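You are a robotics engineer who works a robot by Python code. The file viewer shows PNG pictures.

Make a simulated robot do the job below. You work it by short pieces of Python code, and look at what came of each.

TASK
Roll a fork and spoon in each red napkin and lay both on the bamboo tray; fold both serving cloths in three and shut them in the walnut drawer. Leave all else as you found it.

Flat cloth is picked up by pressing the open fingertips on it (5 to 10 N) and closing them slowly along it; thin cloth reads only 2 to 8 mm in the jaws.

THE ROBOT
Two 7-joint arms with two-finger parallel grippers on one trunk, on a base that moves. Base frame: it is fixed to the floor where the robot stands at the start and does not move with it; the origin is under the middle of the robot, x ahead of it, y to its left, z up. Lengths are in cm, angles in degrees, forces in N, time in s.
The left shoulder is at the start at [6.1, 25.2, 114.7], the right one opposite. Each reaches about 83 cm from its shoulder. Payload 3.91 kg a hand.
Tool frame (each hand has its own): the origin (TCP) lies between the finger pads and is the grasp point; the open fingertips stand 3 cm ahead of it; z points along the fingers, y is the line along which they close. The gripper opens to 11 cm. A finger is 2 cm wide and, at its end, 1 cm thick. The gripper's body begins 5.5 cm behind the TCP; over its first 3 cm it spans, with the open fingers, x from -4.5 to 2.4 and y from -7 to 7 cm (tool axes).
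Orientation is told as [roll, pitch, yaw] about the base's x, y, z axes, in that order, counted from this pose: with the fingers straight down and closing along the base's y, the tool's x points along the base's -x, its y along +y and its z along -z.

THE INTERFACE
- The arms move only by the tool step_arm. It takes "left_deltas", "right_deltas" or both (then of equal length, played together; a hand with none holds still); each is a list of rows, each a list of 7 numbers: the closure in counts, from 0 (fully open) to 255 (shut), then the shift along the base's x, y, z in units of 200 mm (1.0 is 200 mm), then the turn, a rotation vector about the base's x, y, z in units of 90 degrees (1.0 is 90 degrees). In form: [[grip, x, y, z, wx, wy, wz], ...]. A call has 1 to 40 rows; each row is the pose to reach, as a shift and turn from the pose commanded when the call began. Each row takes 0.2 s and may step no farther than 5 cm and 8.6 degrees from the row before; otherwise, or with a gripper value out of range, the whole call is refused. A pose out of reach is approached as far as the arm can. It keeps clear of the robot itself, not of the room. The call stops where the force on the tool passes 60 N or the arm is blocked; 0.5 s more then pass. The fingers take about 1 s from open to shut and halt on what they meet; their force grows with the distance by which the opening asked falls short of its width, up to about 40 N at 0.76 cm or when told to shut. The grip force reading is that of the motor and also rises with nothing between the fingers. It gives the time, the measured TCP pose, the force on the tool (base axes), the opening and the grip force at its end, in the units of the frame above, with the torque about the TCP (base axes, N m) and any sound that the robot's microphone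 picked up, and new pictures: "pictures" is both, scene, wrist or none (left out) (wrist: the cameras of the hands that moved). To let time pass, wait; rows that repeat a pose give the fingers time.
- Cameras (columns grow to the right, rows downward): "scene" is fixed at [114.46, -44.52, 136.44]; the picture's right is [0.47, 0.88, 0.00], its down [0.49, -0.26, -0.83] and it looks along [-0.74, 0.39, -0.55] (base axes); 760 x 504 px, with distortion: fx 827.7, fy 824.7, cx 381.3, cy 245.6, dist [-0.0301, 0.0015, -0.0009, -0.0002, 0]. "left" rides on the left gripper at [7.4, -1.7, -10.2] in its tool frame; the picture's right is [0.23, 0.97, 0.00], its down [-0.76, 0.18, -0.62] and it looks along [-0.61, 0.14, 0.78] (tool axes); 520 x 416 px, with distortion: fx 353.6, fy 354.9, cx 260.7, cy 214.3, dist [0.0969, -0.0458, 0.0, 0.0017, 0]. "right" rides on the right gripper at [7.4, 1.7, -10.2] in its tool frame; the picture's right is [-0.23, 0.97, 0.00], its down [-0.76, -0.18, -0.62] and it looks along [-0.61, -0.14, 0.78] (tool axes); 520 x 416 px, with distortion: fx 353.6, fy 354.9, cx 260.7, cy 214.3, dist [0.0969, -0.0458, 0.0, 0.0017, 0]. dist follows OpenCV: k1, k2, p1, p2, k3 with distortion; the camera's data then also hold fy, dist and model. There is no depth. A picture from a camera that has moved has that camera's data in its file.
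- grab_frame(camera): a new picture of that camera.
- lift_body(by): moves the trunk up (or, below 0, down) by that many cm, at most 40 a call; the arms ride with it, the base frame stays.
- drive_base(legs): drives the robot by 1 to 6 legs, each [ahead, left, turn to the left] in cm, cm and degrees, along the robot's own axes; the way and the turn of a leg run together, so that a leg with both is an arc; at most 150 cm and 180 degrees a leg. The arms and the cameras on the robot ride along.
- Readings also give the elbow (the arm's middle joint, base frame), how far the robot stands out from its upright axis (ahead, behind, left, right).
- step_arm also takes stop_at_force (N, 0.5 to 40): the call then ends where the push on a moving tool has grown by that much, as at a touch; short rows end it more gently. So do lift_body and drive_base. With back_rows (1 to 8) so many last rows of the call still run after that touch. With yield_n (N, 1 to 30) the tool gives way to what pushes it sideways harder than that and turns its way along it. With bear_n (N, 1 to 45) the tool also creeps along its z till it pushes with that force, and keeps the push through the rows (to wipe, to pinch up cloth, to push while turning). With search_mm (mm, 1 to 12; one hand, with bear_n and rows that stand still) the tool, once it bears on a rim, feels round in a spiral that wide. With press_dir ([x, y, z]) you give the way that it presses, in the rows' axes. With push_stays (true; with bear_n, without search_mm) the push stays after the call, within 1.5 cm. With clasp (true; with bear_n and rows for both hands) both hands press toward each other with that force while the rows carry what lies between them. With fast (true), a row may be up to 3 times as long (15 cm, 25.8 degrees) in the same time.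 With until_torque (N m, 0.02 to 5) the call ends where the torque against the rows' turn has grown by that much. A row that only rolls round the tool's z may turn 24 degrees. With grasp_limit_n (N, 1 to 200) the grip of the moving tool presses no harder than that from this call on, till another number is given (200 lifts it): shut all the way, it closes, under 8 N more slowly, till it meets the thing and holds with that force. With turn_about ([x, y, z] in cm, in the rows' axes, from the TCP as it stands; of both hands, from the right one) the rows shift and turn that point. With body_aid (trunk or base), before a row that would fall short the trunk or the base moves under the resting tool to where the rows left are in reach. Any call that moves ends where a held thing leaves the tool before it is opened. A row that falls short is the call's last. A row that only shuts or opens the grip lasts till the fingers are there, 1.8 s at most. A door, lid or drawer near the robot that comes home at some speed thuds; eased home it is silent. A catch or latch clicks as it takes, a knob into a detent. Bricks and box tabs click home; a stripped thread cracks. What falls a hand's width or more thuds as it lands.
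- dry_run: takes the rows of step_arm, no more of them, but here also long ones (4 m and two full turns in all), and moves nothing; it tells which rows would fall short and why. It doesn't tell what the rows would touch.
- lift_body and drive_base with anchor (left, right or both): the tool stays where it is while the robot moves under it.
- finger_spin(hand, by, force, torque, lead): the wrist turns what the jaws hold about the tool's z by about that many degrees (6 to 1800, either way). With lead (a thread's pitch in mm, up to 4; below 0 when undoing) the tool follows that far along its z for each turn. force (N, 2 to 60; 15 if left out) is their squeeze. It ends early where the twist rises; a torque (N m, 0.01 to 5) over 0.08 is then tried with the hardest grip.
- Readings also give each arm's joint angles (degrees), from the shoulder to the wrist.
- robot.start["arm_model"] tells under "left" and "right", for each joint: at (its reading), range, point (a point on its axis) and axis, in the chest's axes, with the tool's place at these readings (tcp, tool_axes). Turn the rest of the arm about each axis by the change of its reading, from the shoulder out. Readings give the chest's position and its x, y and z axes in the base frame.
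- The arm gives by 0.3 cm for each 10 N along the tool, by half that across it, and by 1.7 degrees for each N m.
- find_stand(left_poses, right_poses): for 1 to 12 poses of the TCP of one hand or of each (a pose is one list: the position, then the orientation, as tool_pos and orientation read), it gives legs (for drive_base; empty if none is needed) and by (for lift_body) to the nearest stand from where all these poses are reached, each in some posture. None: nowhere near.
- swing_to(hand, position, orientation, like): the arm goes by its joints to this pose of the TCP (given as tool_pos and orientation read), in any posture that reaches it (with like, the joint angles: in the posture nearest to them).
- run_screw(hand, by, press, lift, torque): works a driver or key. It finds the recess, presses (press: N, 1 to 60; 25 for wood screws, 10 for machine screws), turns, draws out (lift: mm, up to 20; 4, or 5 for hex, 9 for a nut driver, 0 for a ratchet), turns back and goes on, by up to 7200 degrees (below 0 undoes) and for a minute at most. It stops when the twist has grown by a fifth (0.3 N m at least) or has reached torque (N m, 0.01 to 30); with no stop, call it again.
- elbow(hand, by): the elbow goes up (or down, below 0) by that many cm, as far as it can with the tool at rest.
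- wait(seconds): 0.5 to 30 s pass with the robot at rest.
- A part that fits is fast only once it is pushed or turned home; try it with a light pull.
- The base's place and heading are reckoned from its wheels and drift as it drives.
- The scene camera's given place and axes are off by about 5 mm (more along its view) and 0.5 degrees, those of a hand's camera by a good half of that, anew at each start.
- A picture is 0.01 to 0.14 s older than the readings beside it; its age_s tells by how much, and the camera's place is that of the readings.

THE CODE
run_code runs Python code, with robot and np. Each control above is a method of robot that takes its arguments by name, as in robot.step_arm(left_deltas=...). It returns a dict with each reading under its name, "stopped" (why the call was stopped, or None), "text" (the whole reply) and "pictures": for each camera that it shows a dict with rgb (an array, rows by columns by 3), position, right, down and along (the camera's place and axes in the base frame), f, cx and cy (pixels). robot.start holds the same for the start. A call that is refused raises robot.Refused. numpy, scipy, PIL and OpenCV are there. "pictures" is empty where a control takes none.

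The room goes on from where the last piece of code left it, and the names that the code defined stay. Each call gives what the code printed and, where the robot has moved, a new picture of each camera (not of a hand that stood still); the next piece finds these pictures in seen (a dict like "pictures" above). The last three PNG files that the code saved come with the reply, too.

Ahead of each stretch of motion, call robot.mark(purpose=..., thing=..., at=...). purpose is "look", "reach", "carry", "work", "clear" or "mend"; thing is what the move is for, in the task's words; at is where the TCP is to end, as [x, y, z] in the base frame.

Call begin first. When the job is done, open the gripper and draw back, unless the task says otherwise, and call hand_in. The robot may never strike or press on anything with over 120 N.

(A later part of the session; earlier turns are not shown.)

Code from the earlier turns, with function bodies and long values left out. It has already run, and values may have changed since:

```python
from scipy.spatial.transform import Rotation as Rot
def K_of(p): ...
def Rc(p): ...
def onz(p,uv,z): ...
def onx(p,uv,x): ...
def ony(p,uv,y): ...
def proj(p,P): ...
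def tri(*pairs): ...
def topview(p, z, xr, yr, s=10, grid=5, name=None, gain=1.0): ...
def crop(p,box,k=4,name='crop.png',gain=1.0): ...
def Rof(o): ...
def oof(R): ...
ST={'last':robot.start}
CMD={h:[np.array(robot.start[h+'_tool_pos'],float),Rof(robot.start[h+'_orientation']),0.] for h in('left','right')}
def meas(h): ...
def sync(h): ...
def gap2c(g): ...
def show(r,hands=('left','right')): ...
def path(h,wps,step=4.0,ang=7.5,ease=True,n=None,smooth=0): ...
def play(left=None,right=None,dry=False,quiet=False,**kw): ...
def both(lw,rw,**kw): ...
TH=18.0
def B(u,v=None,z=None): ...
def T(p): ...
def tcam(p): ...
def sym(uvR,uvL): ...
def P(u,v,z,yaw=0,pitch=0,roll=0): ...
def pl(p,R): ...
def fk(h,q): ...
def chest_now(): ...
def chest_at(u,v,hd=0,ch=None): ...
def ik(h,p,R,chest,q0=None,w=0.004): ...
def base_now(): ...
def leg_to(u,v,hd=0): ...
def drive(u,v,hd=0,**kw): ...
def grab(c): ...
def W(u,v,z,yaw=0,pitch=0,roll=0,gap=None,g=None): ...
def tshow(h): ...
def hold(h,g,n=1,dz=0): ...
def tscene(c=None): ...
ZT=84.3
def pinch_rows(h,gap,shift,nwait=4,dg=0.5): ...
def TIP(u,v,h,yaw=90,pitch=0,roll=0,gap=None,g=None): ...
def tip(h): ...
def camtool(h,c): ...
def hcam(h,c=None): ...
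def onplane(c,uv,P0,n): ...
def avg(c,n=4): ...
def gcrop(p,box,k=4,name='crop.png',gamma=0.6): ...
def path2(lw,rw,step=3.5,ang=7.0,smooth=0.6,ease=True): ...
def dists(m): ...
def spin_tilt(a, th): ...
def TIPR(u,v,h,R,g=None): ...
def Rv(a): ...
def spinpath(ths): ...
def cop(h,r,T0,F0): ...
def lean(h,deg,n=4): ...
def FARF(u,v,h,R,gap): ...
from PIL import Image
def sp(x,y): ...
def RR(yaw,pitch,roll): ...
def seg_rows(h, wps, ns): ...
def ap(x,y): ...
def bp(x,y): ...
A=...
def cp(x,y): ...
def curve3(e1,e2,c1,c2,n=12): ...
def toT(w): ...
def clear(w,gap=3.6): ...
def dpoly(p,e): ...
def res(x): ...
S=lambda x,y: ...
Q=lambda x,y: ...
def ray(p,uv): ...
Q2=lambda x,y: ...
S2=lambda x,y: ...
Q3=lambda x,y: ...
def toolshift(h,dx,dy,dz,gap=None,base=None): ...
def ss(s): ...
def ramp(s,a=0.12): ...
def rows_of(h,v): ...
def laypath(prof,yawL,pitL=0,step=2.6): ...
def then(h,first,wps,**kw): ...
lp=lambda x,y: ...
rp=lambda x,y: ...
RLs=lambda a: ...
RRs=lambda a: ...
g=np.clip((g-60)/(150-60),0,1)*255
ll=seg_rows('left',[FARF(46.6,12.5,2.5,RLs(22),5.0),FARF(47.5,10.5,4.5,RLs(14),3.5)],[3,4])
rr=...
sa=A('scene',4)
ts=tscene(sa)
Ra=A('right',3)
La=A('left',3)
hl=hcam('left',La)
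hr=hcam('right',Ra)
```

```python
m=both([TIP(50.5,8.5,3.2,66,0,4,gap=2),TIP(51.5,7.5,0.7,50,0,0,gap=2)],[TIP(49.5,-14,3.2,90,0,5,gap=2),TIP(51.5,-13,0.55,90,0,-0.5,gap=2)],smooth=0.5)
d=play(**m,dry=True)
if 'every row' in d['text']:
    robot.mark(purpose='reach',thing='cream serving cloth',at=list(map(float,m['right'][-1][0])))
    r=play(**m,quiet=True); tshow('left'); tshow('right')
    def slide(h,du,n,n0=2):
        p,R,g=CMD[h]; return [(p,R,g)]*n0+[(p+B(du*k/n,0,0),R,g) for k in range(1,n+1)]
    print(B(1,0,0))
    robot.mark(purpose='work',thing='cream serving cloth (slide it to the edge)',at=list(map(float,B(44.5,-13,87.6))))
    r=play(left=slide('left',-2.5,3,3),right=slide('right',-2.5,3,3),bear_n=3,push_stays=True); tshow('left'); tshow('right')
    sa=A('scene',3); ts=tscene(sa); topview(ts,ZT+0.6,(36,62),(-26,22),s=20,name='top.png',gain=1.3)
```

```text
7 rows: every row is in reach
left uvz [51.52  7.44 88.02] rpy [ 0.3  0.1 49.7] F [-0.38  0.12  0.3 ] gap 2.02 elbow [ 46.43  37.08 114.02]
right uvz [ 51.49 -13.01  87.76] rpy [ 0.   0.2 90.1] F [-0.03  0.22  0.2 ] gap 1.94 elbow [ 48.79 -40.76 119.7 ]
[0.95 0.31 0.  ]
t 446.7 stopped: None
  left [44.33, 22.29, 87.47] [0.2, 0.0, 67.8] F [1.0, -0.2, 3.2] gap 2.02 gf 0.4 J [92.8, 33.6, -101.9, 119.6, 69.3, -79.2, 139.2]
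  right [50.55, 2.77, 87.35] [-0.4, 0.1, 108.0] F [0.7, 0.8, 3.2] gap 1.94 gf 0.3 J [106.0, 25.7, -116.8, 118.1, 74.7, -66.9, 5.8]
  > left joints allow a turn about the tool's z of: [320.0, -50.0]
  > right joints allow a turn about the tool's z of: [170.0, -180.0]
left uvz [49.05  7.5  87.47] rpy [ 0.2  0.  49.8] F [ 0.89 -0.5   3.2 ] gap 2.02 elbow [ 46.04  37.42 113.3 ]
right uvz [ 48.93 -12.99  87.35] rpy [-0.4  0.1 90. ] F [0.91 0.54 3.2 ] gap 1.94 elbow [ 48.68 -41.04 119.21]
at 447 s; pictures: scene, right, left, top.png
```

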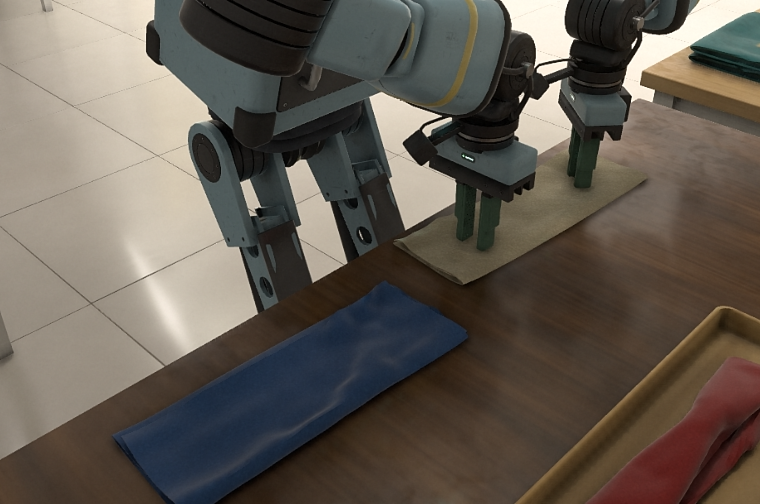

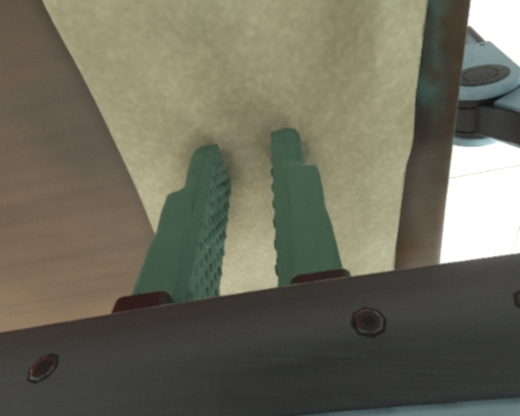

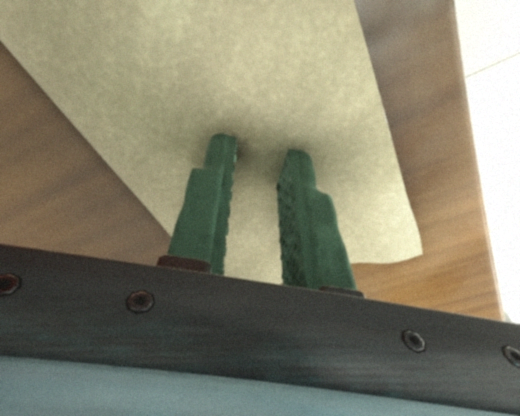

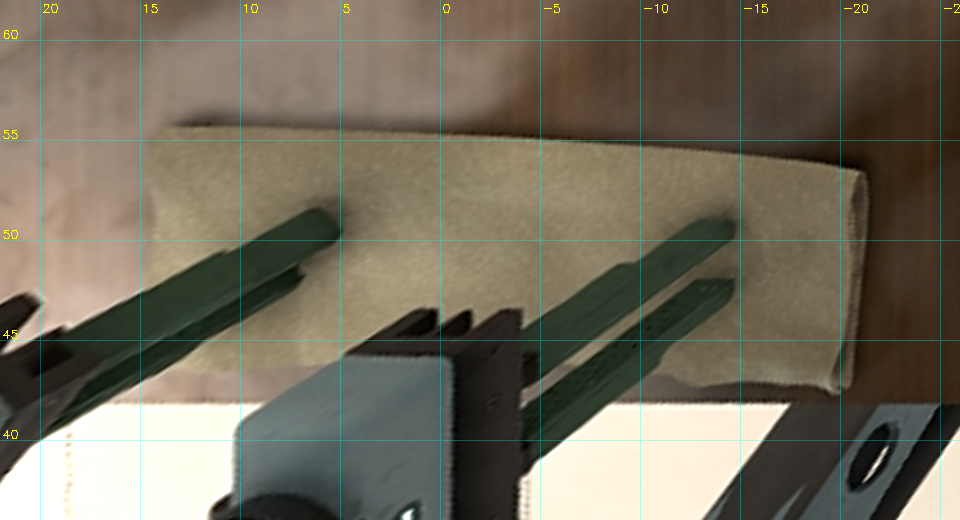

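```python
La=A('left',5); hl=hcam('left',La); Ra=A('right',3); hr=hcam('right',Ra)
topview(hl,ZT+0.4,(38,60),(-2,20),s=36,name='t1.png',grid=1,gain=1.0)
topview(hr,ZT+0.4,(38,60),(-24,0),s=34,name='t2.png',grid=1,gain=1.2)
gcrop(La,(300,120,480,300),k=5,name='l.png',gamma=1.3)
```

```text
at 447 s; pictures: t1.png, t2.png, l.png
```

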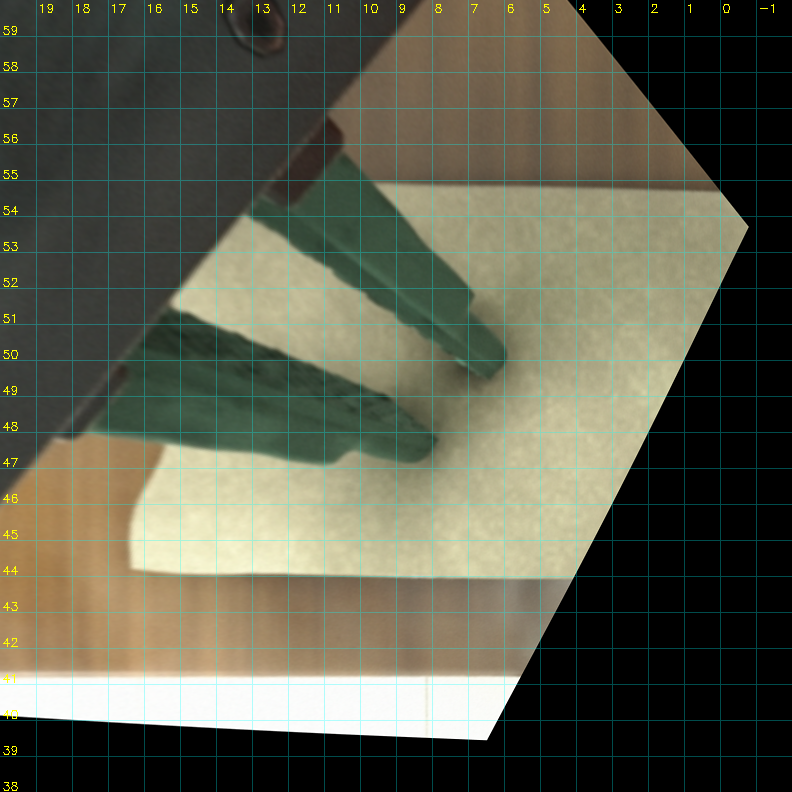

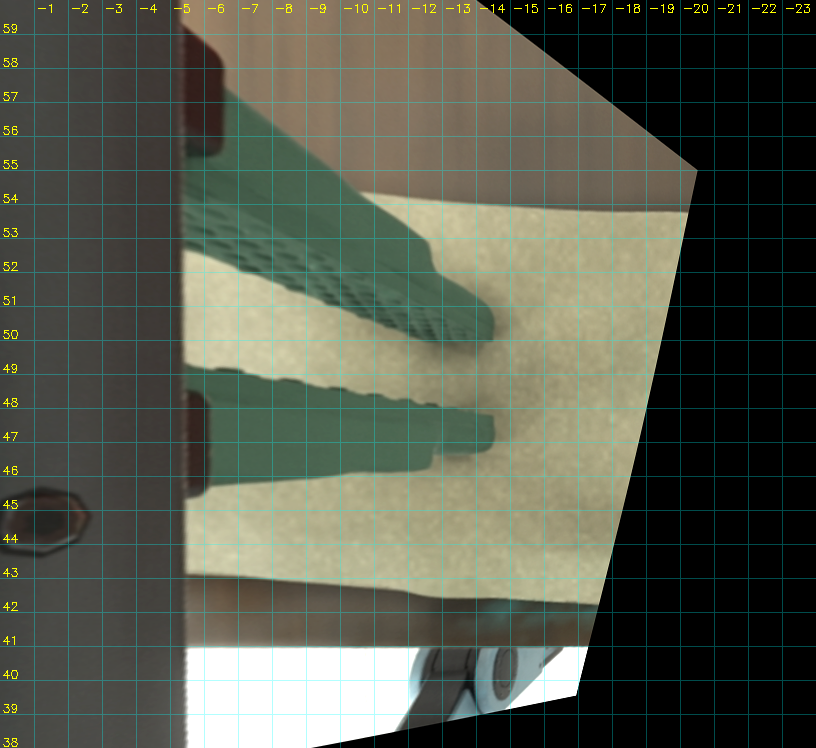

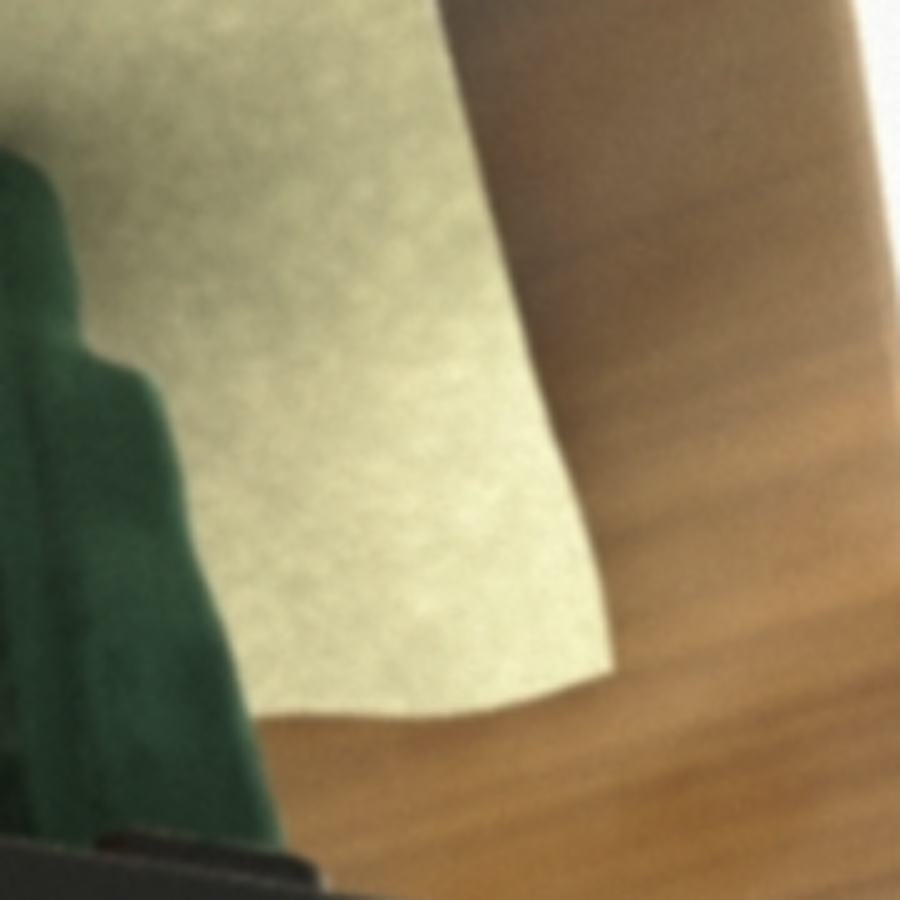

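```python
r=play(left=slide('left',-5.8,6,0),right=slide('right',-4.5,6,0),bear_n=3); tshow('left'); tshow('right')
m=both([TIP(43.3,7.5,3.0,45,0,0,gap=2),TIP(45,9,9,0,0,0,gap=4)],[TIP(44.4,-13,3.0,90,0,0,gap=2),TIP(46,-17,9,90,0,0,gap=4)],smooth=0.5)
d=play(**m,dry=True)
if 'every row' in d['text']:
    robot.mark(purpose='clear',thing='cream serving cloth',at=list(map(float,m['right'][-1][0])))
    r=play(**m); sync('left'); sync('right'); tshow('left'); tshow('right')
    sa=A('scene',3); ts=tscene(sa); topview(ts,ZT+0.4,(32,62),(-26,22),s=20,name='top.png',gain=1.3)
    gcrop(sa,(340,100,700,330),k=3,name='s1.png',gamma=0.7)
```

```text
t 448.3 stopped: None
  left [38.75, 20.48, 87.45] [0.1, 0.0, 67.8] F [1.0, 0.1, 3.2] gap 2.02 gf 0.2 J [90.0, 34.3, -103.2, 129.8, 64.0, -82.2, 148.9]
  right [46.35, 1.41, 87.33] [-0.4, 0.1, 108.0] F [0.6, 0.4, 3.0] gap 1.94 gf 1.0 J [104.7, 25.7, -117.5, 125.8, 69.8, -68.9, 14.4]
  > left joints allow a turn about the tool's z of: [340.0, -40.0]
  > right joints allow a turn about the tool's z of: [180.0, -200.0]
left uvz [43.18  7.5  87.45] rpy [ 0.1  0.  49.8] F [ 0.98 -0.21  3.2 ] gap 2.02 elbow [ 45.42  37.81 111.91]
right uvz [ 44.52 -12.98  87.33] rpy [-0.4  0.1 90. ] F [0.69 0.2  3.  ] gap 1.94 elbow [ 48.6  -41.03 118.5 ]
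9 rows: every row is in reach
t 451.2 stopped: None
  left [40.02, 22.5, 96.18] [0.0, -0.2, 18.1] F [-0.3, 0.1, -0.2] gap 3.98 gf 0.0 J [104.0, 38.0, -99.8, 134.0, 79.6, -83.4, 97.1]
  right [48.99, -1.97, 96.19] [0.1, -0.1, 108.0] F [0.0, 0.1, 0.1] gap 4.03 gf 0.0 J [116.1, 36.3, -112.2, 132.4, 83.8, -72.7, 5.5]
  > left joints allow a turn about the tool's z of: [270.0, -80.0]
  > right joints allow a turn about the tool's z of: [170.0, -170.0]
left uvz [45.01  9.03 96.18] rpy [-0.  -0.2  0.1] F [-0.25  0.19 -0.2 ] gap 3.98 elbow [ 45.68  39.61 119.31]
right uvz [ 45.98 -17.01  96.19] rpy [ 0.1 -0.1 90. ] F [0.03 0.1  0.1 ] gap 4.03 elbow [ 45.9  -46.47 124.59]
at 451 s; pictures: scene, right, left, top.png, s1.png
```

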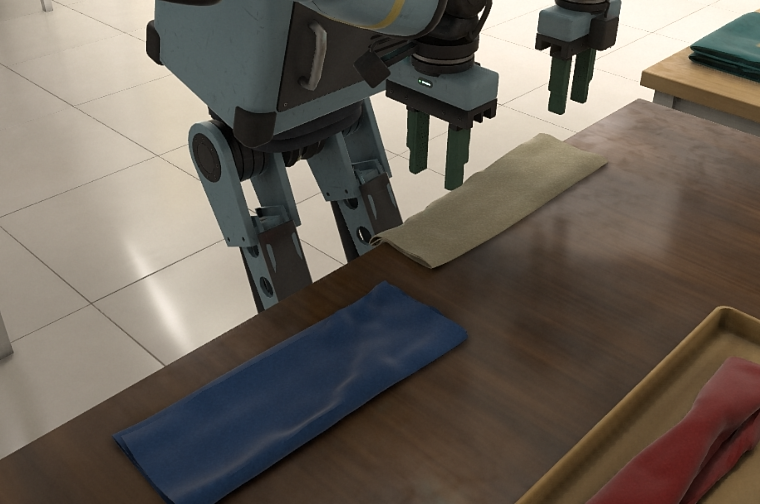

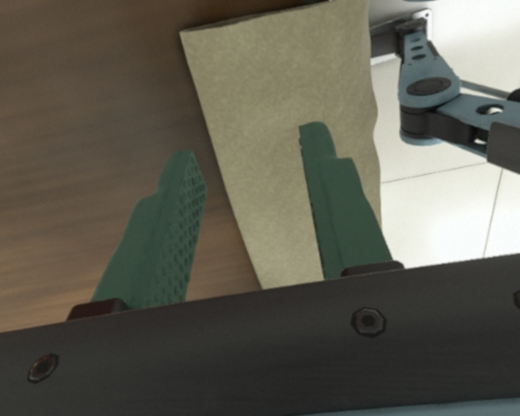

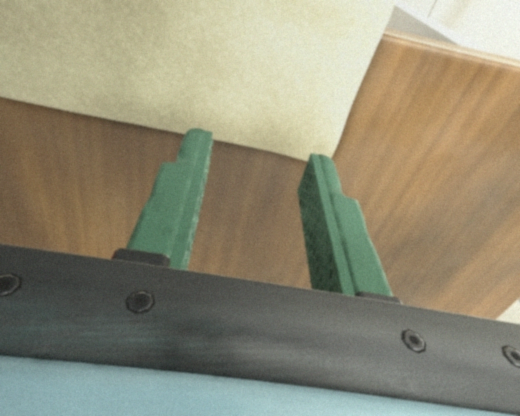

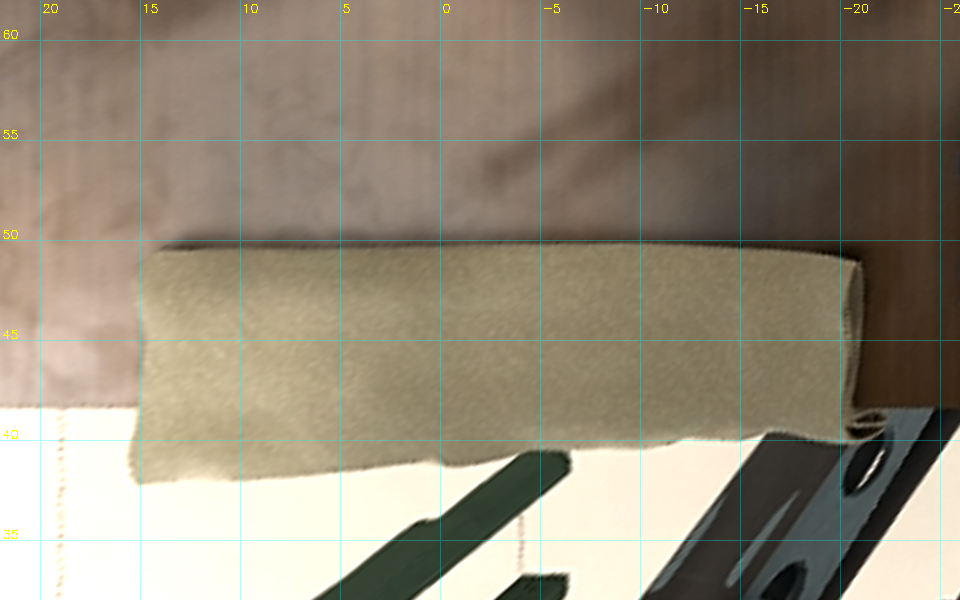

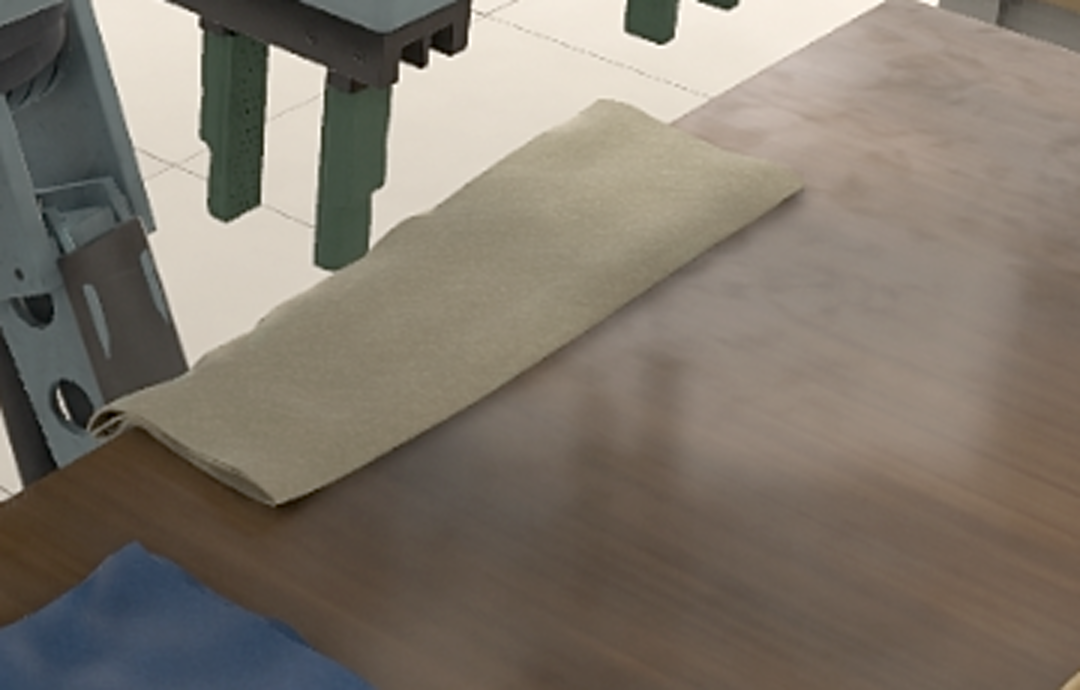

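```python
def FW(h,u,v,z,tilt,az=0,gap=None,g=None):
    """tip at (u,v,z abs), fingers leaning forward by tilt from straight down, jaws closing in that upright plane"""
    return TIP(u,v,z-ZT,(90 if h=='right' else -90)+az,0,(-tilt if h=='right' else tilt),gap=gap,g=g)
def shifted(rows,du,dv): return [(p+B(du,dv,0),R,g) for p,R,g in rows]
def shw(w,du,dv): return (w[0]+B(du,dv,0),w[1],w[2])
bu,bv=13.61,-3.44
for su,sv_ in[(-10,-4),(-10,-10),(-5,-8)]:
    du,dv=bu-su,bv-sv_
    rw=[shw(w,du,dv) for w in [FW('right',30,-59,79,65,-15,gap=4),FW('right',38.6,-60,74.8,65,-15,gap=4),FW('right',6,-60,74.8,65,-15,gap=1)]]
    rr=path('right',rw,step=4.8,ang=8.3,ease=False)
    print(su,sv_); d=play(right=rr,dry=True)
```

```text
-10 -4
18 rows: every row is in reach
-10 -10
17 rows: every row is in reach
-5 -8
18 rows: right hand would fall short: row 3, 4, 5, 6, 7 (row 3: joint 4 at its end (1 is at the shoulder); short by 2.8 cm and 5.0 degrees; another posture of the arm reaches the last pose; with body_aid the robot looks for a place from which the rows are in reach)
at 451 s; pictures: scene
```

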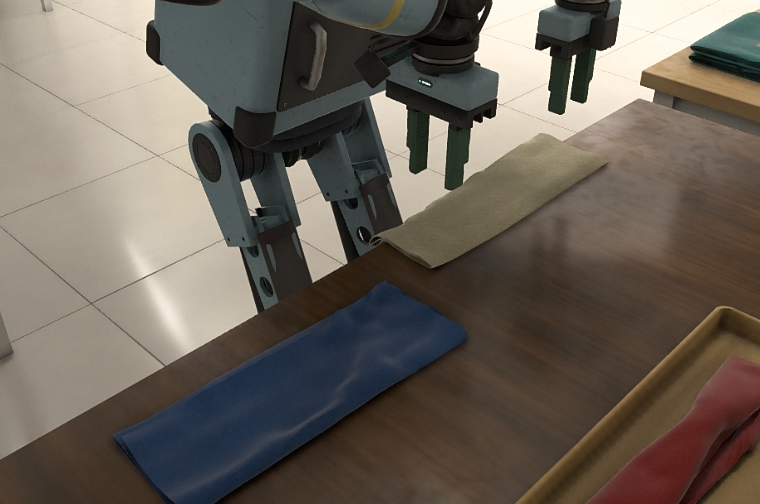

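```python
def emu(w,su,sv_,hd=0):
    """pose w as seen from stand (su,sv,hd), expressed about the present stand"""
    pb,hb=base_now(); pb=np.array([pb[0],pb[1],0.0])
    Rz=Rot.from_euler('z',hb-(TH+hd),degrees=True).as_matrix()
    return (pb+Rz@(w[0]-B(su,sv_,0)),Rz@w[1],w[2])
g1=[emu(FW(h,40.5,v,84.4,60,gap=6),-10,-4) for h,v in(('left',8.5),('right',-14))]
g2=[emu(FW(h,33,v,97,30,gap=0),-10,-4) for h,v in(('left',8.5),('right',-14))]
for su,sv_,hd in[(-10,-33,0),(-15,-33,0),(-12,-33,-12),(-15,-33,-15)]:
    W_={}
    for i,(h,v) in enumerate((('left',-45.5),('right',-68))):
        W_[h]=[g1[i],g2[i]]+[emu(w,su,sv_,hd) for w in [FW(h,36,v,92,10,gap=0),FW(h,37,v,82,10,gap=0),FW(h,28,v,73.5,30,gap=0),FW(h,17,v,73.5,0,gap=0)]]
    print(su,sv_,hd); d=play(**W_,dry=True)
    ch=chest_now()
    for h in W_:
        q=np.array(ST['last'][h+'_joint angles']); out=[]
        for w in W_[h]:
            q,e,el=ik(h,w[0],w[1],ch,q0=q); pb,hb=base_now()
            rel=el-T([pb[0],pb[1],0]); a=np.radians(hd)
            out.append((e,np.round([su+rel[0]*np.cos(a)-rel[1]*np.sin(a),sv_+rel[0]*np.sin(a)+rel[1]*np.cos(a),el[2]]).tolist()))
        print('  ',h,out[2:],q)
```

```text
-10 -33 0
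6 rows: every row is in reach
   left [(0.0, [26.0, -17.0, 123.0]), (0.0, [25.0, -19.0, 116.0]), (0.0, [22.0, -22.0, 110.0]), (0.0, [23.0, -19.0, 108.0])] [  86.  -13. -118.   86.   69.  -67.   18.]
   right [(0.0, [9.0, -88.0, 122.0]), (0.0, [12.0, -87.0, 118.0]), (0.0, [5.0, -89.0, 113.0]), (0.0, [4.0, -90.0, 114.0])] [  80.   72. -114.  123.   50.  -56.  -24.]
-15 -33 0
6 rows: every row is in reach
   left [(0.0, [21.0, -18.0, 121.0]), (0.0, [19.0, -21.0, 115.0]), (0.0, [18.0, -20.0, 109.0]), (0.0, [18.0, -18.0, 108.0])] [  84.  -11. -113.   78.   70.  -69.    8.]
   right [(0.0, [8.0, -86.0, 121.0]), (0.0, [10.0, -84.0, 117.0]), (0.0, [2.0, -88.0, 112.0]), (0.0, [1.0, -89.0, 113.0])] [  79.   68. -107.  116.   57.  -57.  -31.]
-12 -33 -12
6 rows: every row is in reach
   left [(0.0, [30.0, -17.0, 124.0]), (0.0, [29.0, -19.0, 118.0]), (0.0, [26.0, -22.0, 111.0]), (0.0, [27.0, -19.0, 109.0])] [  88.   -2. -118.   92.   68.  -66.   26.]
   right [(0.0, [7.0, -85.0, 121.0]), (0.0, [8.0, -83.0, 116.0]), (0.0, [-2.0, -87.0, 109.0]), (0.0, [-2.0, -88.0, 111.0])] [  78.   56. -102.  112.   58.  -64.  -37.]
-15 -33 -15
6 rows: every row is in reach
   left [(0.0, [28.0, -17.0, 124.0]), (0.0, [27.0, -19.0, 118.0]), (0.0, [24.0, -22.0, 111.0]), (0.0, [25.0, -20.0, 109.0])] [  89.    2. -116.   91.   69.  -65.   23.]
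   right [(0.0, [5.0, -82.0, 120.0]), (0.0, [7.0, -81.0, 115.0]), (0.0, [-4.0, -85.0, 107.0]), (0.0, [-4.0, -86.0, 109.0])] [ 77.  49. -97. 104.  62. -67. -43.]
at 451 s; pictures: scene
```

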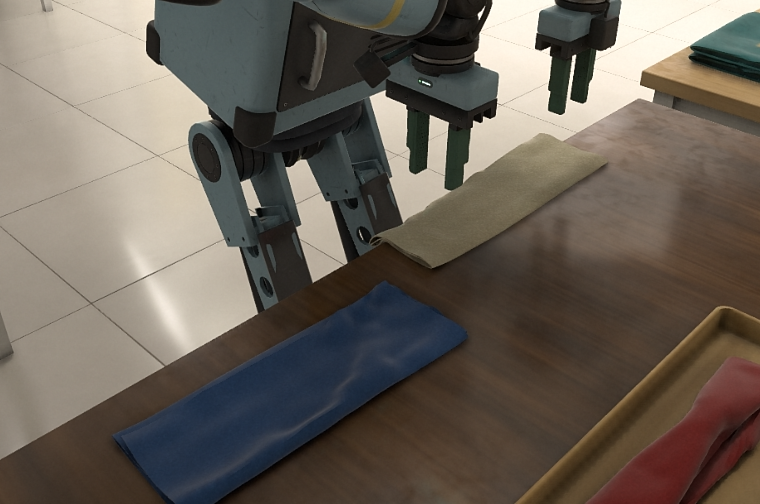

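```python
robot.mark(purpose='reach',thing='walnut drawer (handle)',at=list(map(float,FW('right',38.6,-60,74.8,65,-15)[0])))
r=drive(-10,-4,0)
tshow('left'); tshow('right')
rr=path('right',[FW('right',26,-42,87,35,-8,gap=4.5),FW('right',31,-58,79,65,-15,gap=4.5)],smooth=0.7)
ll=path('left',[TIP(27,8.5,8,-50,0,18,gap=5),FW('left',33,8.5,88.5,60,gap=6.5)],smooth=0.7)
n=max(len(rr),len(ll)); print(len(rr),len(ll))
rr=path('right',[FW('right',26,-42,87,35,-8,gap=4.5),FW('right',31,-58,79,65,-15,gap=4.5)],smooth=0.7,n=n)
d=play(left=ll,right=rr,dry=True)
if 'every row' in d['text']:
    r=play(left=ll,right=rr); tshow('left'); tshow('right')
    Ra=A('right',4); La=A('left',4); sa=A('scene',3)
    gcrop(Ra,(0,0,520,330),k=2,name='r.png',gamma=0.7); gcrop(La,(0,0,520,330),k=2,name='l.png',gamma=0.8)
```

```text
t 453.3 stopped: None
  left [17.59, 14.88, 96.23] [0.0, -0.3, 18.6] F [-0.1, 0.4, 0.2] gap 3.98 gf 0.1 J [104.0, 38.0, -99.8, 134.0, 79.6, -83.4, 97.2]
  right [26.7, -9.5, 96.26] [0.0, -0.1, 108.5] F [-0.3, -0.1, -0.2] gap 4.03 gf 0.0 J [116.2, 36.3, -112.1, 132.5, 83.8, -72.7, 5.6]
base (table axes) [-9.74 -4.43  0.  ] 0.3000000000000007 stands out [39.0, 28.0, 50.0, 50.0]
left uvz [21.33  8.72 96.23] rpy [ 0.  -0.3  0.6] F [0.03 0.41 0.2 ] gap 3.98 elbow [ 21.81  39.27 119.29]
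right uvz [ 22.46 -17.29  96.26] rpy [ 0.  -0.1 90.5] F [-0.32 -0.   -0.2 ] gap 4.03 elbow [ 22.67 -46.7  124.69]
13 17
17 rows: right hand would fall short: row 7 (row 7: joint 4 at its end (1 is at the shoulder); short by 2.8 cm and 4.0 degrees; another posture of the arm reaches the last pose; with body_aid the robot looks for a place from which the rows are in reach)
at 453 s; pictures: scene, right, left
```

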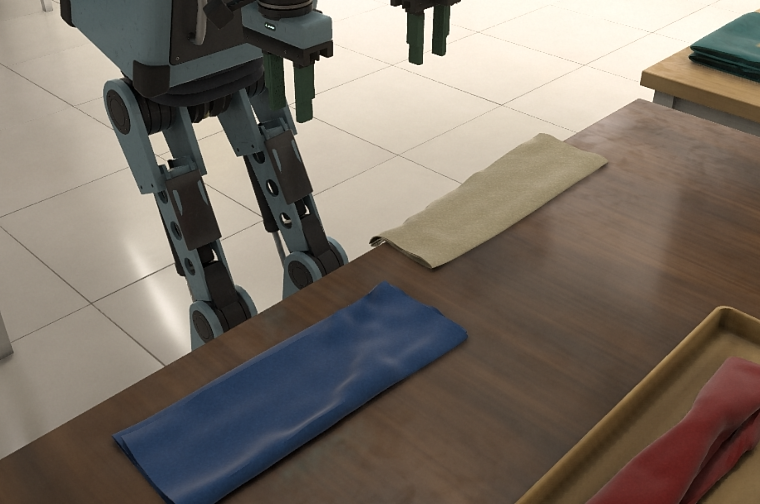

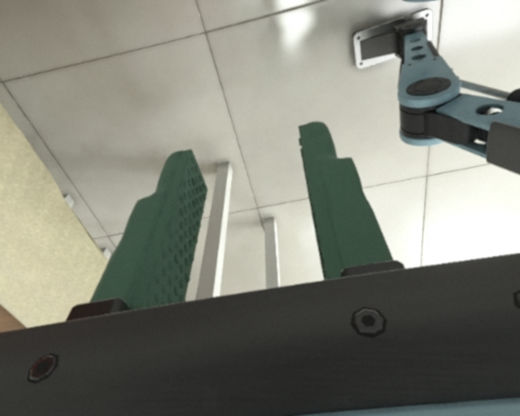

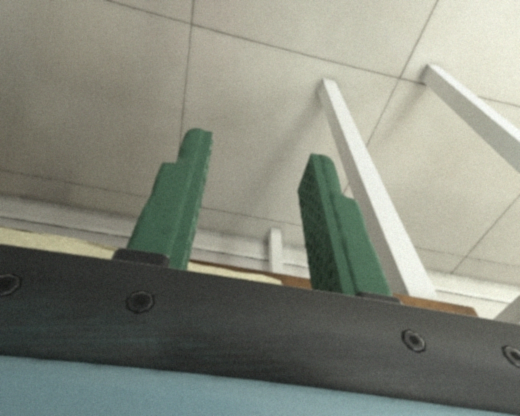

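```python
sa=A('scene',3); ts=tscene(sa)
print('leg',onz(ts,(10,355),0))
rr=path('right',[FW('right',29,-42,85,22,-6,gap=4.5),FW('right',31,-58,79,65,-15,gap=4.5)],smooth=0.7,n=17)
d=play(left=ll,right=rr,dry=True)
if 'every row' in d['text']:
    r=play(left=ll,right=rr); tshow('left'); tshow('right')
    Ra=A('right',4); La=A('left',4); sa=A('scene',3)
    gcrop(Ra,(0,0,520,330),k=2,name='r.png',gamma=0.7); gcrop(La,(0,0,520,330),k=2,name='l.png',gamma=0.8)
```

```text
leg [-78.59 -30.52   0.  ]
17 rows: every row is in reach
t 457.3 stopped: None
  left [26.26, 17.52, 90.02] [59.9, 0.2, -72.0] F [-0.1, -0.2, -0.1] gap 6.58 gf 0.1 J [104.7, 19.7, -137.9, 130.9, 4.9, -97.7, 44.8]
  right [44.73, -45.74, 80.26] [-64.9, 0.0, 93.0] F [0.8, -0.2, -0.3] gap 4.34 gf 0.0 J [74.7, 80.2, -123.4, 104.0, -46.9, -54.7, 56.1]
  > left joints allow a turn about the tool's z of: [230.0, -230.0]
  > right joints allow a turn about the tool's z of: [120.0, -230.0]
left uvz [30.39  8.55 90.02] rpy [ 59.9   0.2 -90. ] F [-0.16 -0.16 -0.1 ] gap 6.58 elbow [ 25.79  30.52 117.71]
right uvz [ 28.41 -57.32  80.26] rpy [-64.9   0.   75. ] F [ 0.7  -0.44 -0.3 ] gap 4.34 elbow [  0.45 -61.76 115.6 ]
at 457 s; pictures: scene, right, left, r.png, l.png
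```

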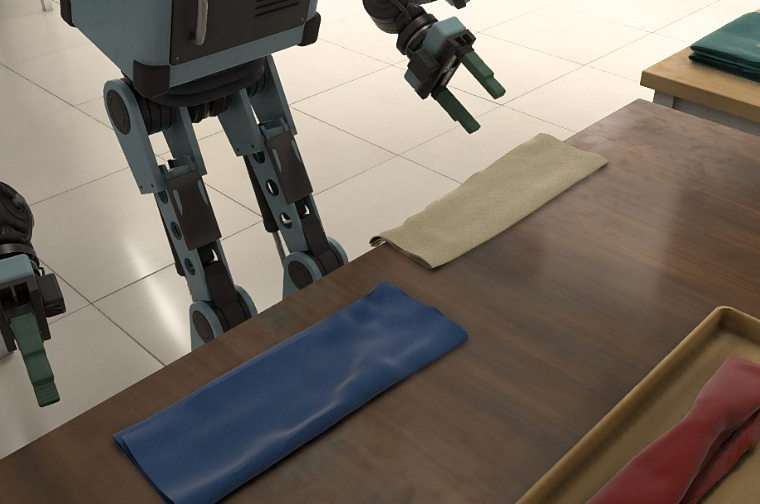

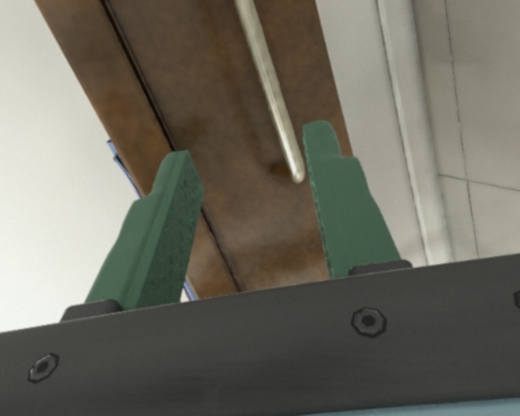

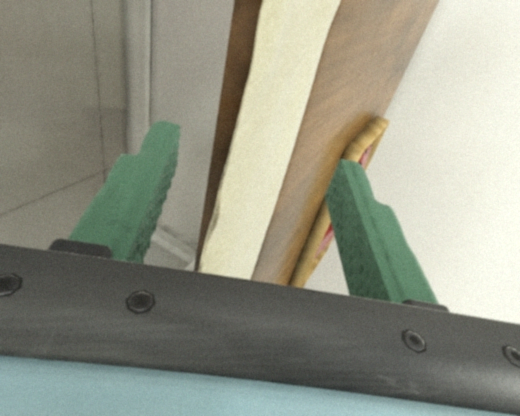

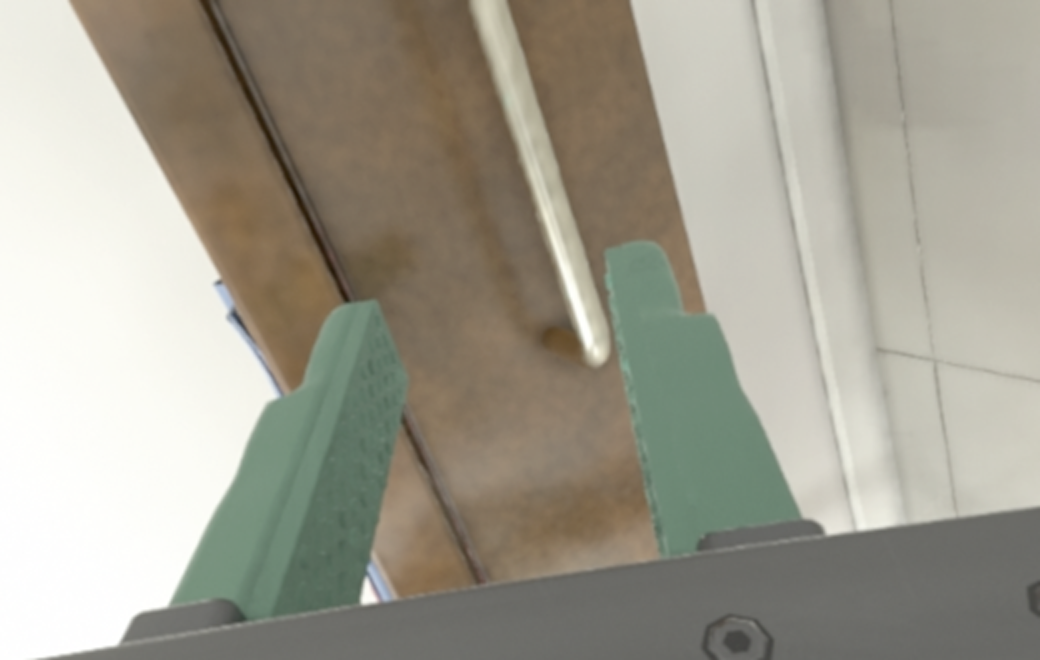

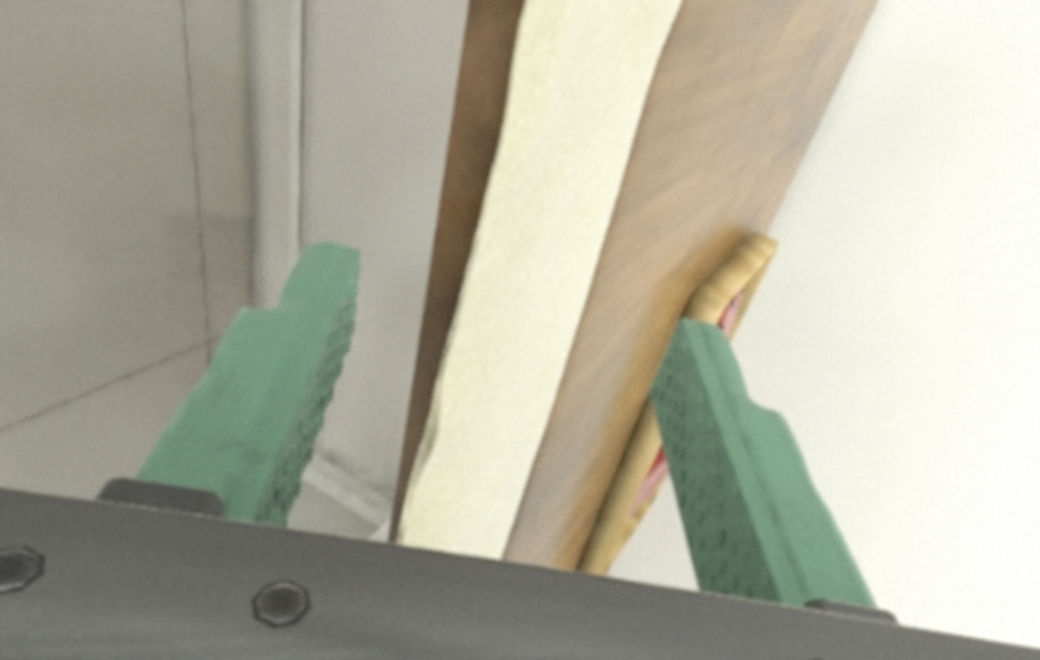

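```python
hr=hcam('right',Ra); H1=hr; cp=lambda x,y:(x/2-.25,y/2-.25)
print(hr['position'])
print('top edge',onz(hr,cp(70,0),ZT),onz(hr,cp(205,245),ZT),onz(hr,cp(385,575),ZT))
for u0 in (40.6,41.1):
    print(u0,'gap',onx(hr,cp(208,0),u0),onx(hr,cp(345,295),u0),'bottom',onx(hr,cp(632,0),u0),onx(hr,cp(705,310),u0),'post foot',onx(hr,cp(553,338),u0))
for u0 in (36.8,37.3,37.8,38.3):
    print(u0,'bar',onx(hr,cp(492,0),u0),onx(hr,cp(545,185),u0),onx(hr,cp(597,352),u0),'width',np.linalg.norm(onx(hr,cp(472,0),u0)-onx(hr,cp(510,0),u0)).round(2))
```

```text
[ 16.56 -62.    82.64]
top edge [ 40.17 -67.78  84.3 ] [ 41.59 -61.41  84.3 ] [ 45.92 -45.77  84.3 ]
40.6 gap [ 40.6  -67.06  81.14] [ 40.6  -58.6   81.11] bottom [ 40.6  -63.63  68.64] [ 40.6  -52.77  68.56] post foot [ 40.6  -54.35  74.83]
41.1 gap [ 41.1  -67.16  81.11] [ 41.1  -58.53  81.08] bottom [ 41.1  -63.66  68.35] [ 41.1  -52.58  68.26] post foot [ 41.1  -54.19  74.67]
36.8 bar [ 36.8  -64.48  74.76] [ 36.8  -59.82  74.84] [ 36.8  -54.52  74.82] width 1.04
37.3 bar [ 37.3  -64.54  74.56] [ 37.3  -59.76  74.65] [ 37.3  -54.33  74.63] width 1.06
37.8 bar [ 37.8  -64.61  74.37] [ 37.8  -59.71  74.45] [ 37.8  -54.15  74.44] width 1.09
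38.3 bar [ 38.3  -64.67  74.17] [ 38.3  -59.66  74.26] [ 38.3  -53.96  74.24] width 1.11
at 457 s; pictures: none, as the robot has not moved
```

```python
G=FW('right',38.45,-60.6,74.1,65,-15,gap=3.4)
rr=path('right',[FW('right',34.5,-59.5,76.0,65,-15,gap=3.4),G],step=2.0,smooth=0.4)
d=play(right=rr,dry=True)
if 'every row' in d['text']:
    robot.mark(purpose='reach',thing='walnut drawer (handle)',at=list(map(float,G[0])))
    r=play(right=rr); tshow('right')
    Ra=A('right',3); gcrop(Ra,(100,0,420,300),k=3,name='r.png',gamma=0.7)
```

```text
7 rows: every row is in reach
t 459.2 stopped: None
  right [52.57, -45.86, 75.38] [-64.9, -0.1, 93.0] F [0.7, -0.1, -0.6] gap 3.54 gf 0.1 J [71.7, 66.9, -119.7, 81.8, -46.6, -47.2, 65.5]
  > right joints allow a turn about the tool's z of: [110.0, -240.0]
right uvz [ 35.83 -59.86  75.38] rpy [-64.9  -0.1  75. ] F [ 0.63 -0.31 -0.6 ] gap 3.54 elbow [  6.07 -58.96 111.2 ]
at 459 s; pictures: scene, right, r.png
```

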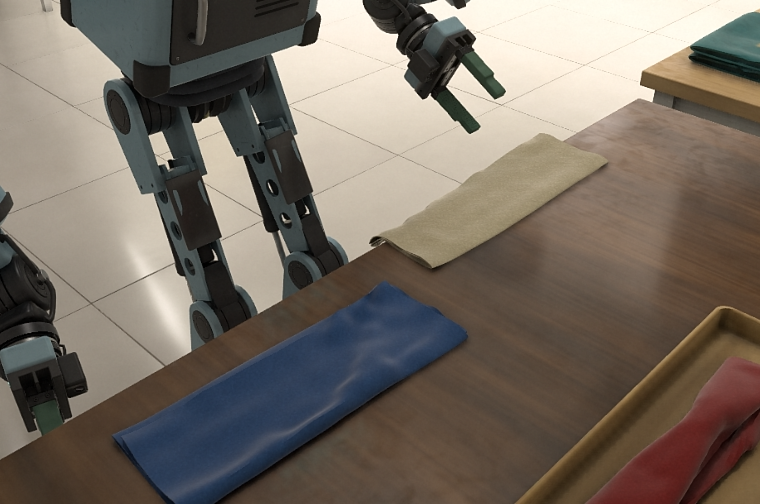

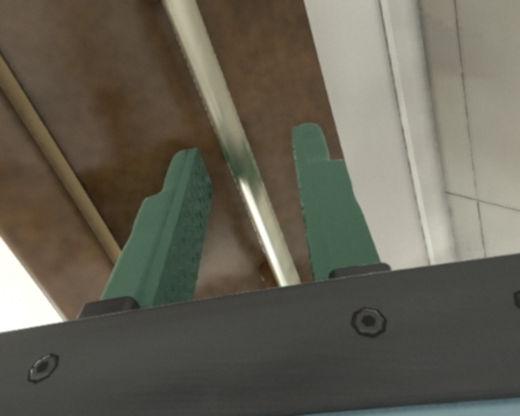

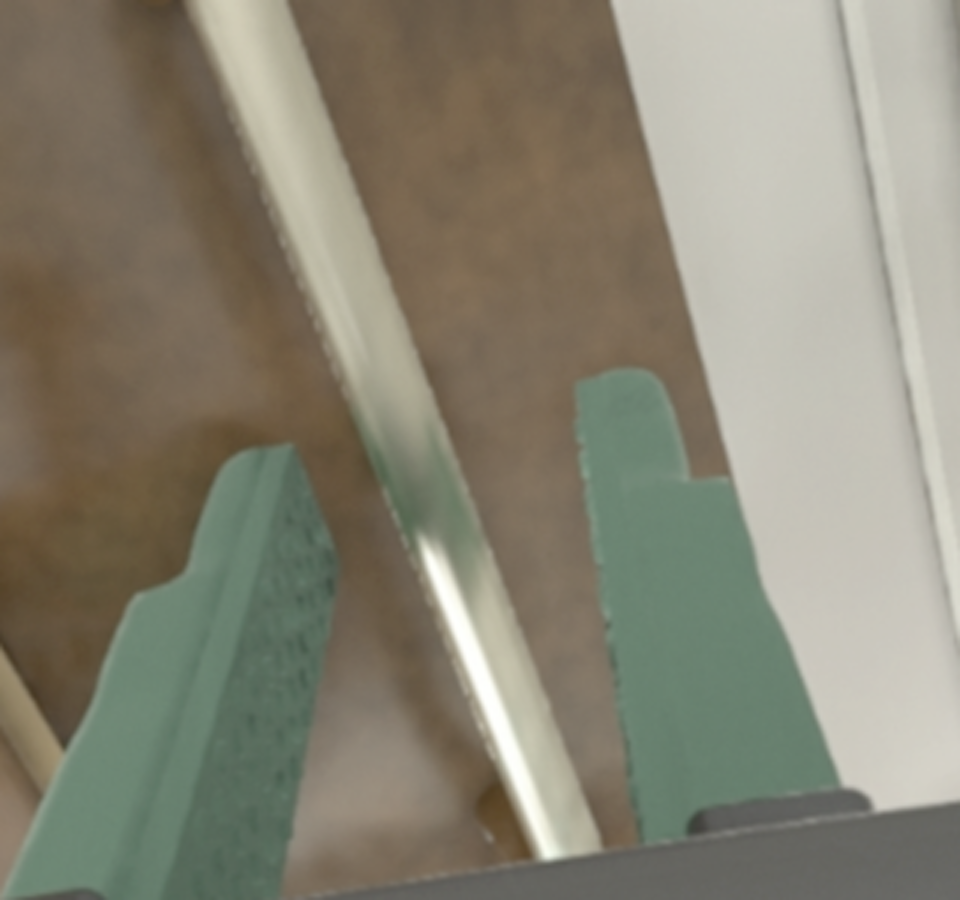

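```python
H2=hcam('right',Ra); rp=lambda x,y:(100+x/3-.33,y/3-.33)
def plane(c,a,b):
    o,d1=ray(c,a); _,d2=ray(c,b); n=np.cross(d1,d2); n/=np.linalg.norm(n); return n,n@o
n1,c1=plane(H1,cp(492,0),cp(597,352)); n2,c2=plane(H2,rp(238,0),rp(568,850))
X=np.linalg.solve(np.array([n1,n2,[0,1,0]]),[c1,c2,-60.3]); print(X,np.cross(n1,n2)/np.linalg.norm(np.cross(n1,n2)))
for u0 in(36.7,37.2,37.7): print(u0,onx(H2,rp(400,420),u0),onx(H1,cp(545,185),u0), np.linalg.norm(onx(H2,rp(352,420),u0)-onx(H2,rp(430,390),u0)).round(2))
p,R=toT(meas('right')); print('bar in tool frame (from the tip)',R.T@(X-p)-[0,0,3])
```

```text
[ 36.77 -60.3   74.8 ] [-0.11 -0.99  0.04]
36.7 [ 36.7  -62.2   74.84] [ 36.7  -59.83  74.88] 1.03
37.2 [ 37.2  -62.11  74.73] [ 37.2  -59.77  74.69] 1.07
37.7 [ 37.7  -62.01  74.61] [ 37.7  -59.72  74.49] 1.11
bar in tool frame (from the tip) [ 0.18  0.09 -1.83]
at 459 s; pictures: none, as the robot has not moved
```

```python
p,R,g=CMD['right']
rr=[(p+B(-2*k,0,0),R,255) for k in range(1,19)]
d=play(right=rr,dry=True)
robot.mark(purpose='work',thing='walnut drawer (pull it open)',at=list(map(float,rr[-1][0])))
r=play(right=[(p,R,255)]*3); tshow('right'); PULL0=toT(meas('right'))[0].copy()
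if 'every row' in d['text'] and 0.6<r['right_finger_gap']<1.4:
    r=play(right=rr,stop_at_force=16,yield_n=6); tshow('right'); print(r['text'][:1500])
    print('drawn out by',PULL0-toT(meas('right'))[0])
```

```text
18 rows: every row is in reach
t 460.4 stopped: None
  right [52.72, -45.86, 75.53] [-65.5, 1.1, 93.5] F [2.4, -0.2, 3.2] gap 1.15 gf 40.4 J [71.7, 66.8, -119.8, 81.6, -47.0, -47.7, 64.7]
  > right joints allow a turn about the tool's z of: [110.0, -240.0]
right uvz [ 35.97 -59.91  75.53] rpy [-65.5   1.1  75.5] F [ 2.22 -0.93  3.2 ] gap 1.15 elbow [  6.2  -58.91 111.1 ]
t 475.3 stopped: None
  right [18.48, -57.07, 75.23] [-67.2, 5.9, 95.8] F [4.4, -0.4, -3.7] gap 0.98 gf 39.9 J [32.2, 74.8, -128.4, 93.8, -67.4, -95.5, 74.7]
  > right joints allow a turn about the tool's z of: [90.0, -250.0]
right uvz [ -0.06 -59.99  75.23] rpy [-67.2   5.9  77.8] F [ 4.06 -1.74 -3.7 ] gap 0.98 elbow [ -4.52 -60.87 110.29]
clock: 475.3
left_tool_pos: [26.35, 17.45, 90.0]
left_orientation: [59.8, 0.2, -71.9]
left_force: [-0.3, 0.1, 0.1]
left_ft_torque: [-0.01, 0.04, -0.02]
left_finger_gap: 6.58
left_gripper_force: 0.1
left_joint angles: [104.7, 19.7, -137.8, 130.7, 5.0, -97.6, 44.8]
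left_elbow: [15.12, 36.9, 117.71]
right_tool_pos: [18.48, -57.07, 75.23]
right_orientation: [-67.2, 5.9, 95.8]
right_force: [4.4, -0.4, -3.7]
right_ft_torque: [-0.21, -0.17, 0.06]
right_finger_gap: 0.98
right_gripper_force: 39.9
right_joint angles: [32.2, 74.8, -128.4, 93.8, -67.4, -95.5, 74.7]
right_elbow: [14.51, -59.29, 110.29]
right joints allow a turn about the tool's z of: [90.0, -250.0]
trunk travel left (down, up): [-46.9, 4.5]
robot x, y, heading: [-7.92, -7.23, 18.3]
stands out: [45.0, 28.0, 42.0, 63.0]
chest position: [-6.09, -6.46, 122.0]
chest axes: [[0.9057, 0.3007, -0.2989], [-0.315, 0.9491, 0.0003], [0.2837, 0.0939, 0.9543]]
drawn out by [36.03  0.08  0.3 ]
at 475 s; pictures: scene, right
```

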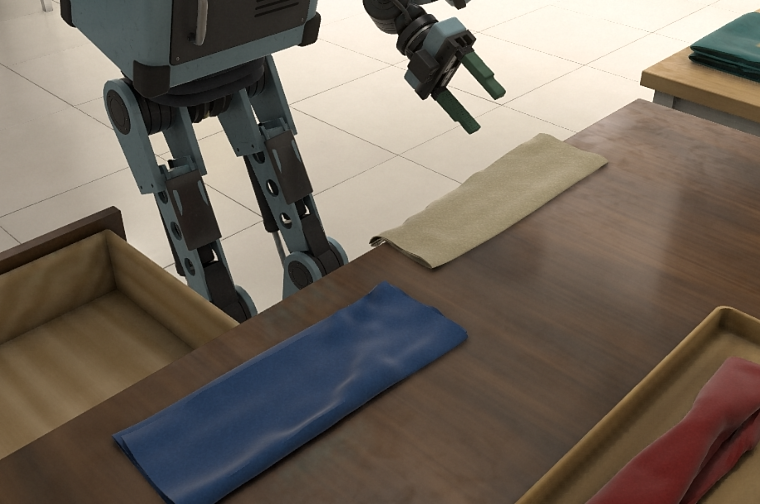

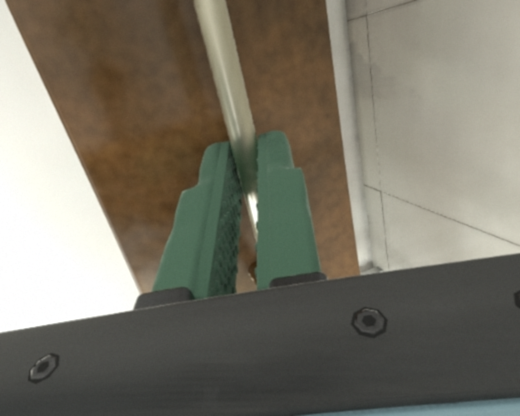

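```python
sa=A('scene',5); ts=tscene(sa)
gcrop(sa,(0,190,280,460),k=4,name='s1.png',gamma=0.6)
print('table edge',onz(ts,(250,318),ZT),onz(ts,(20,448),ZT))
p,R=toT(meas('left')); print('left tips px',proj(ts,[p+R@np.array([0,-3.8,3]),p+R@np.array([0,3.8,3])]))
```

```text
table edge [ 41.23 -39.83  84.3 ] [ 41.22 -64.28  84.3 ]
left tips px [[473.94 129.72]
 [498.94  94.35]]
at 475 s; pictures: s1.png
```

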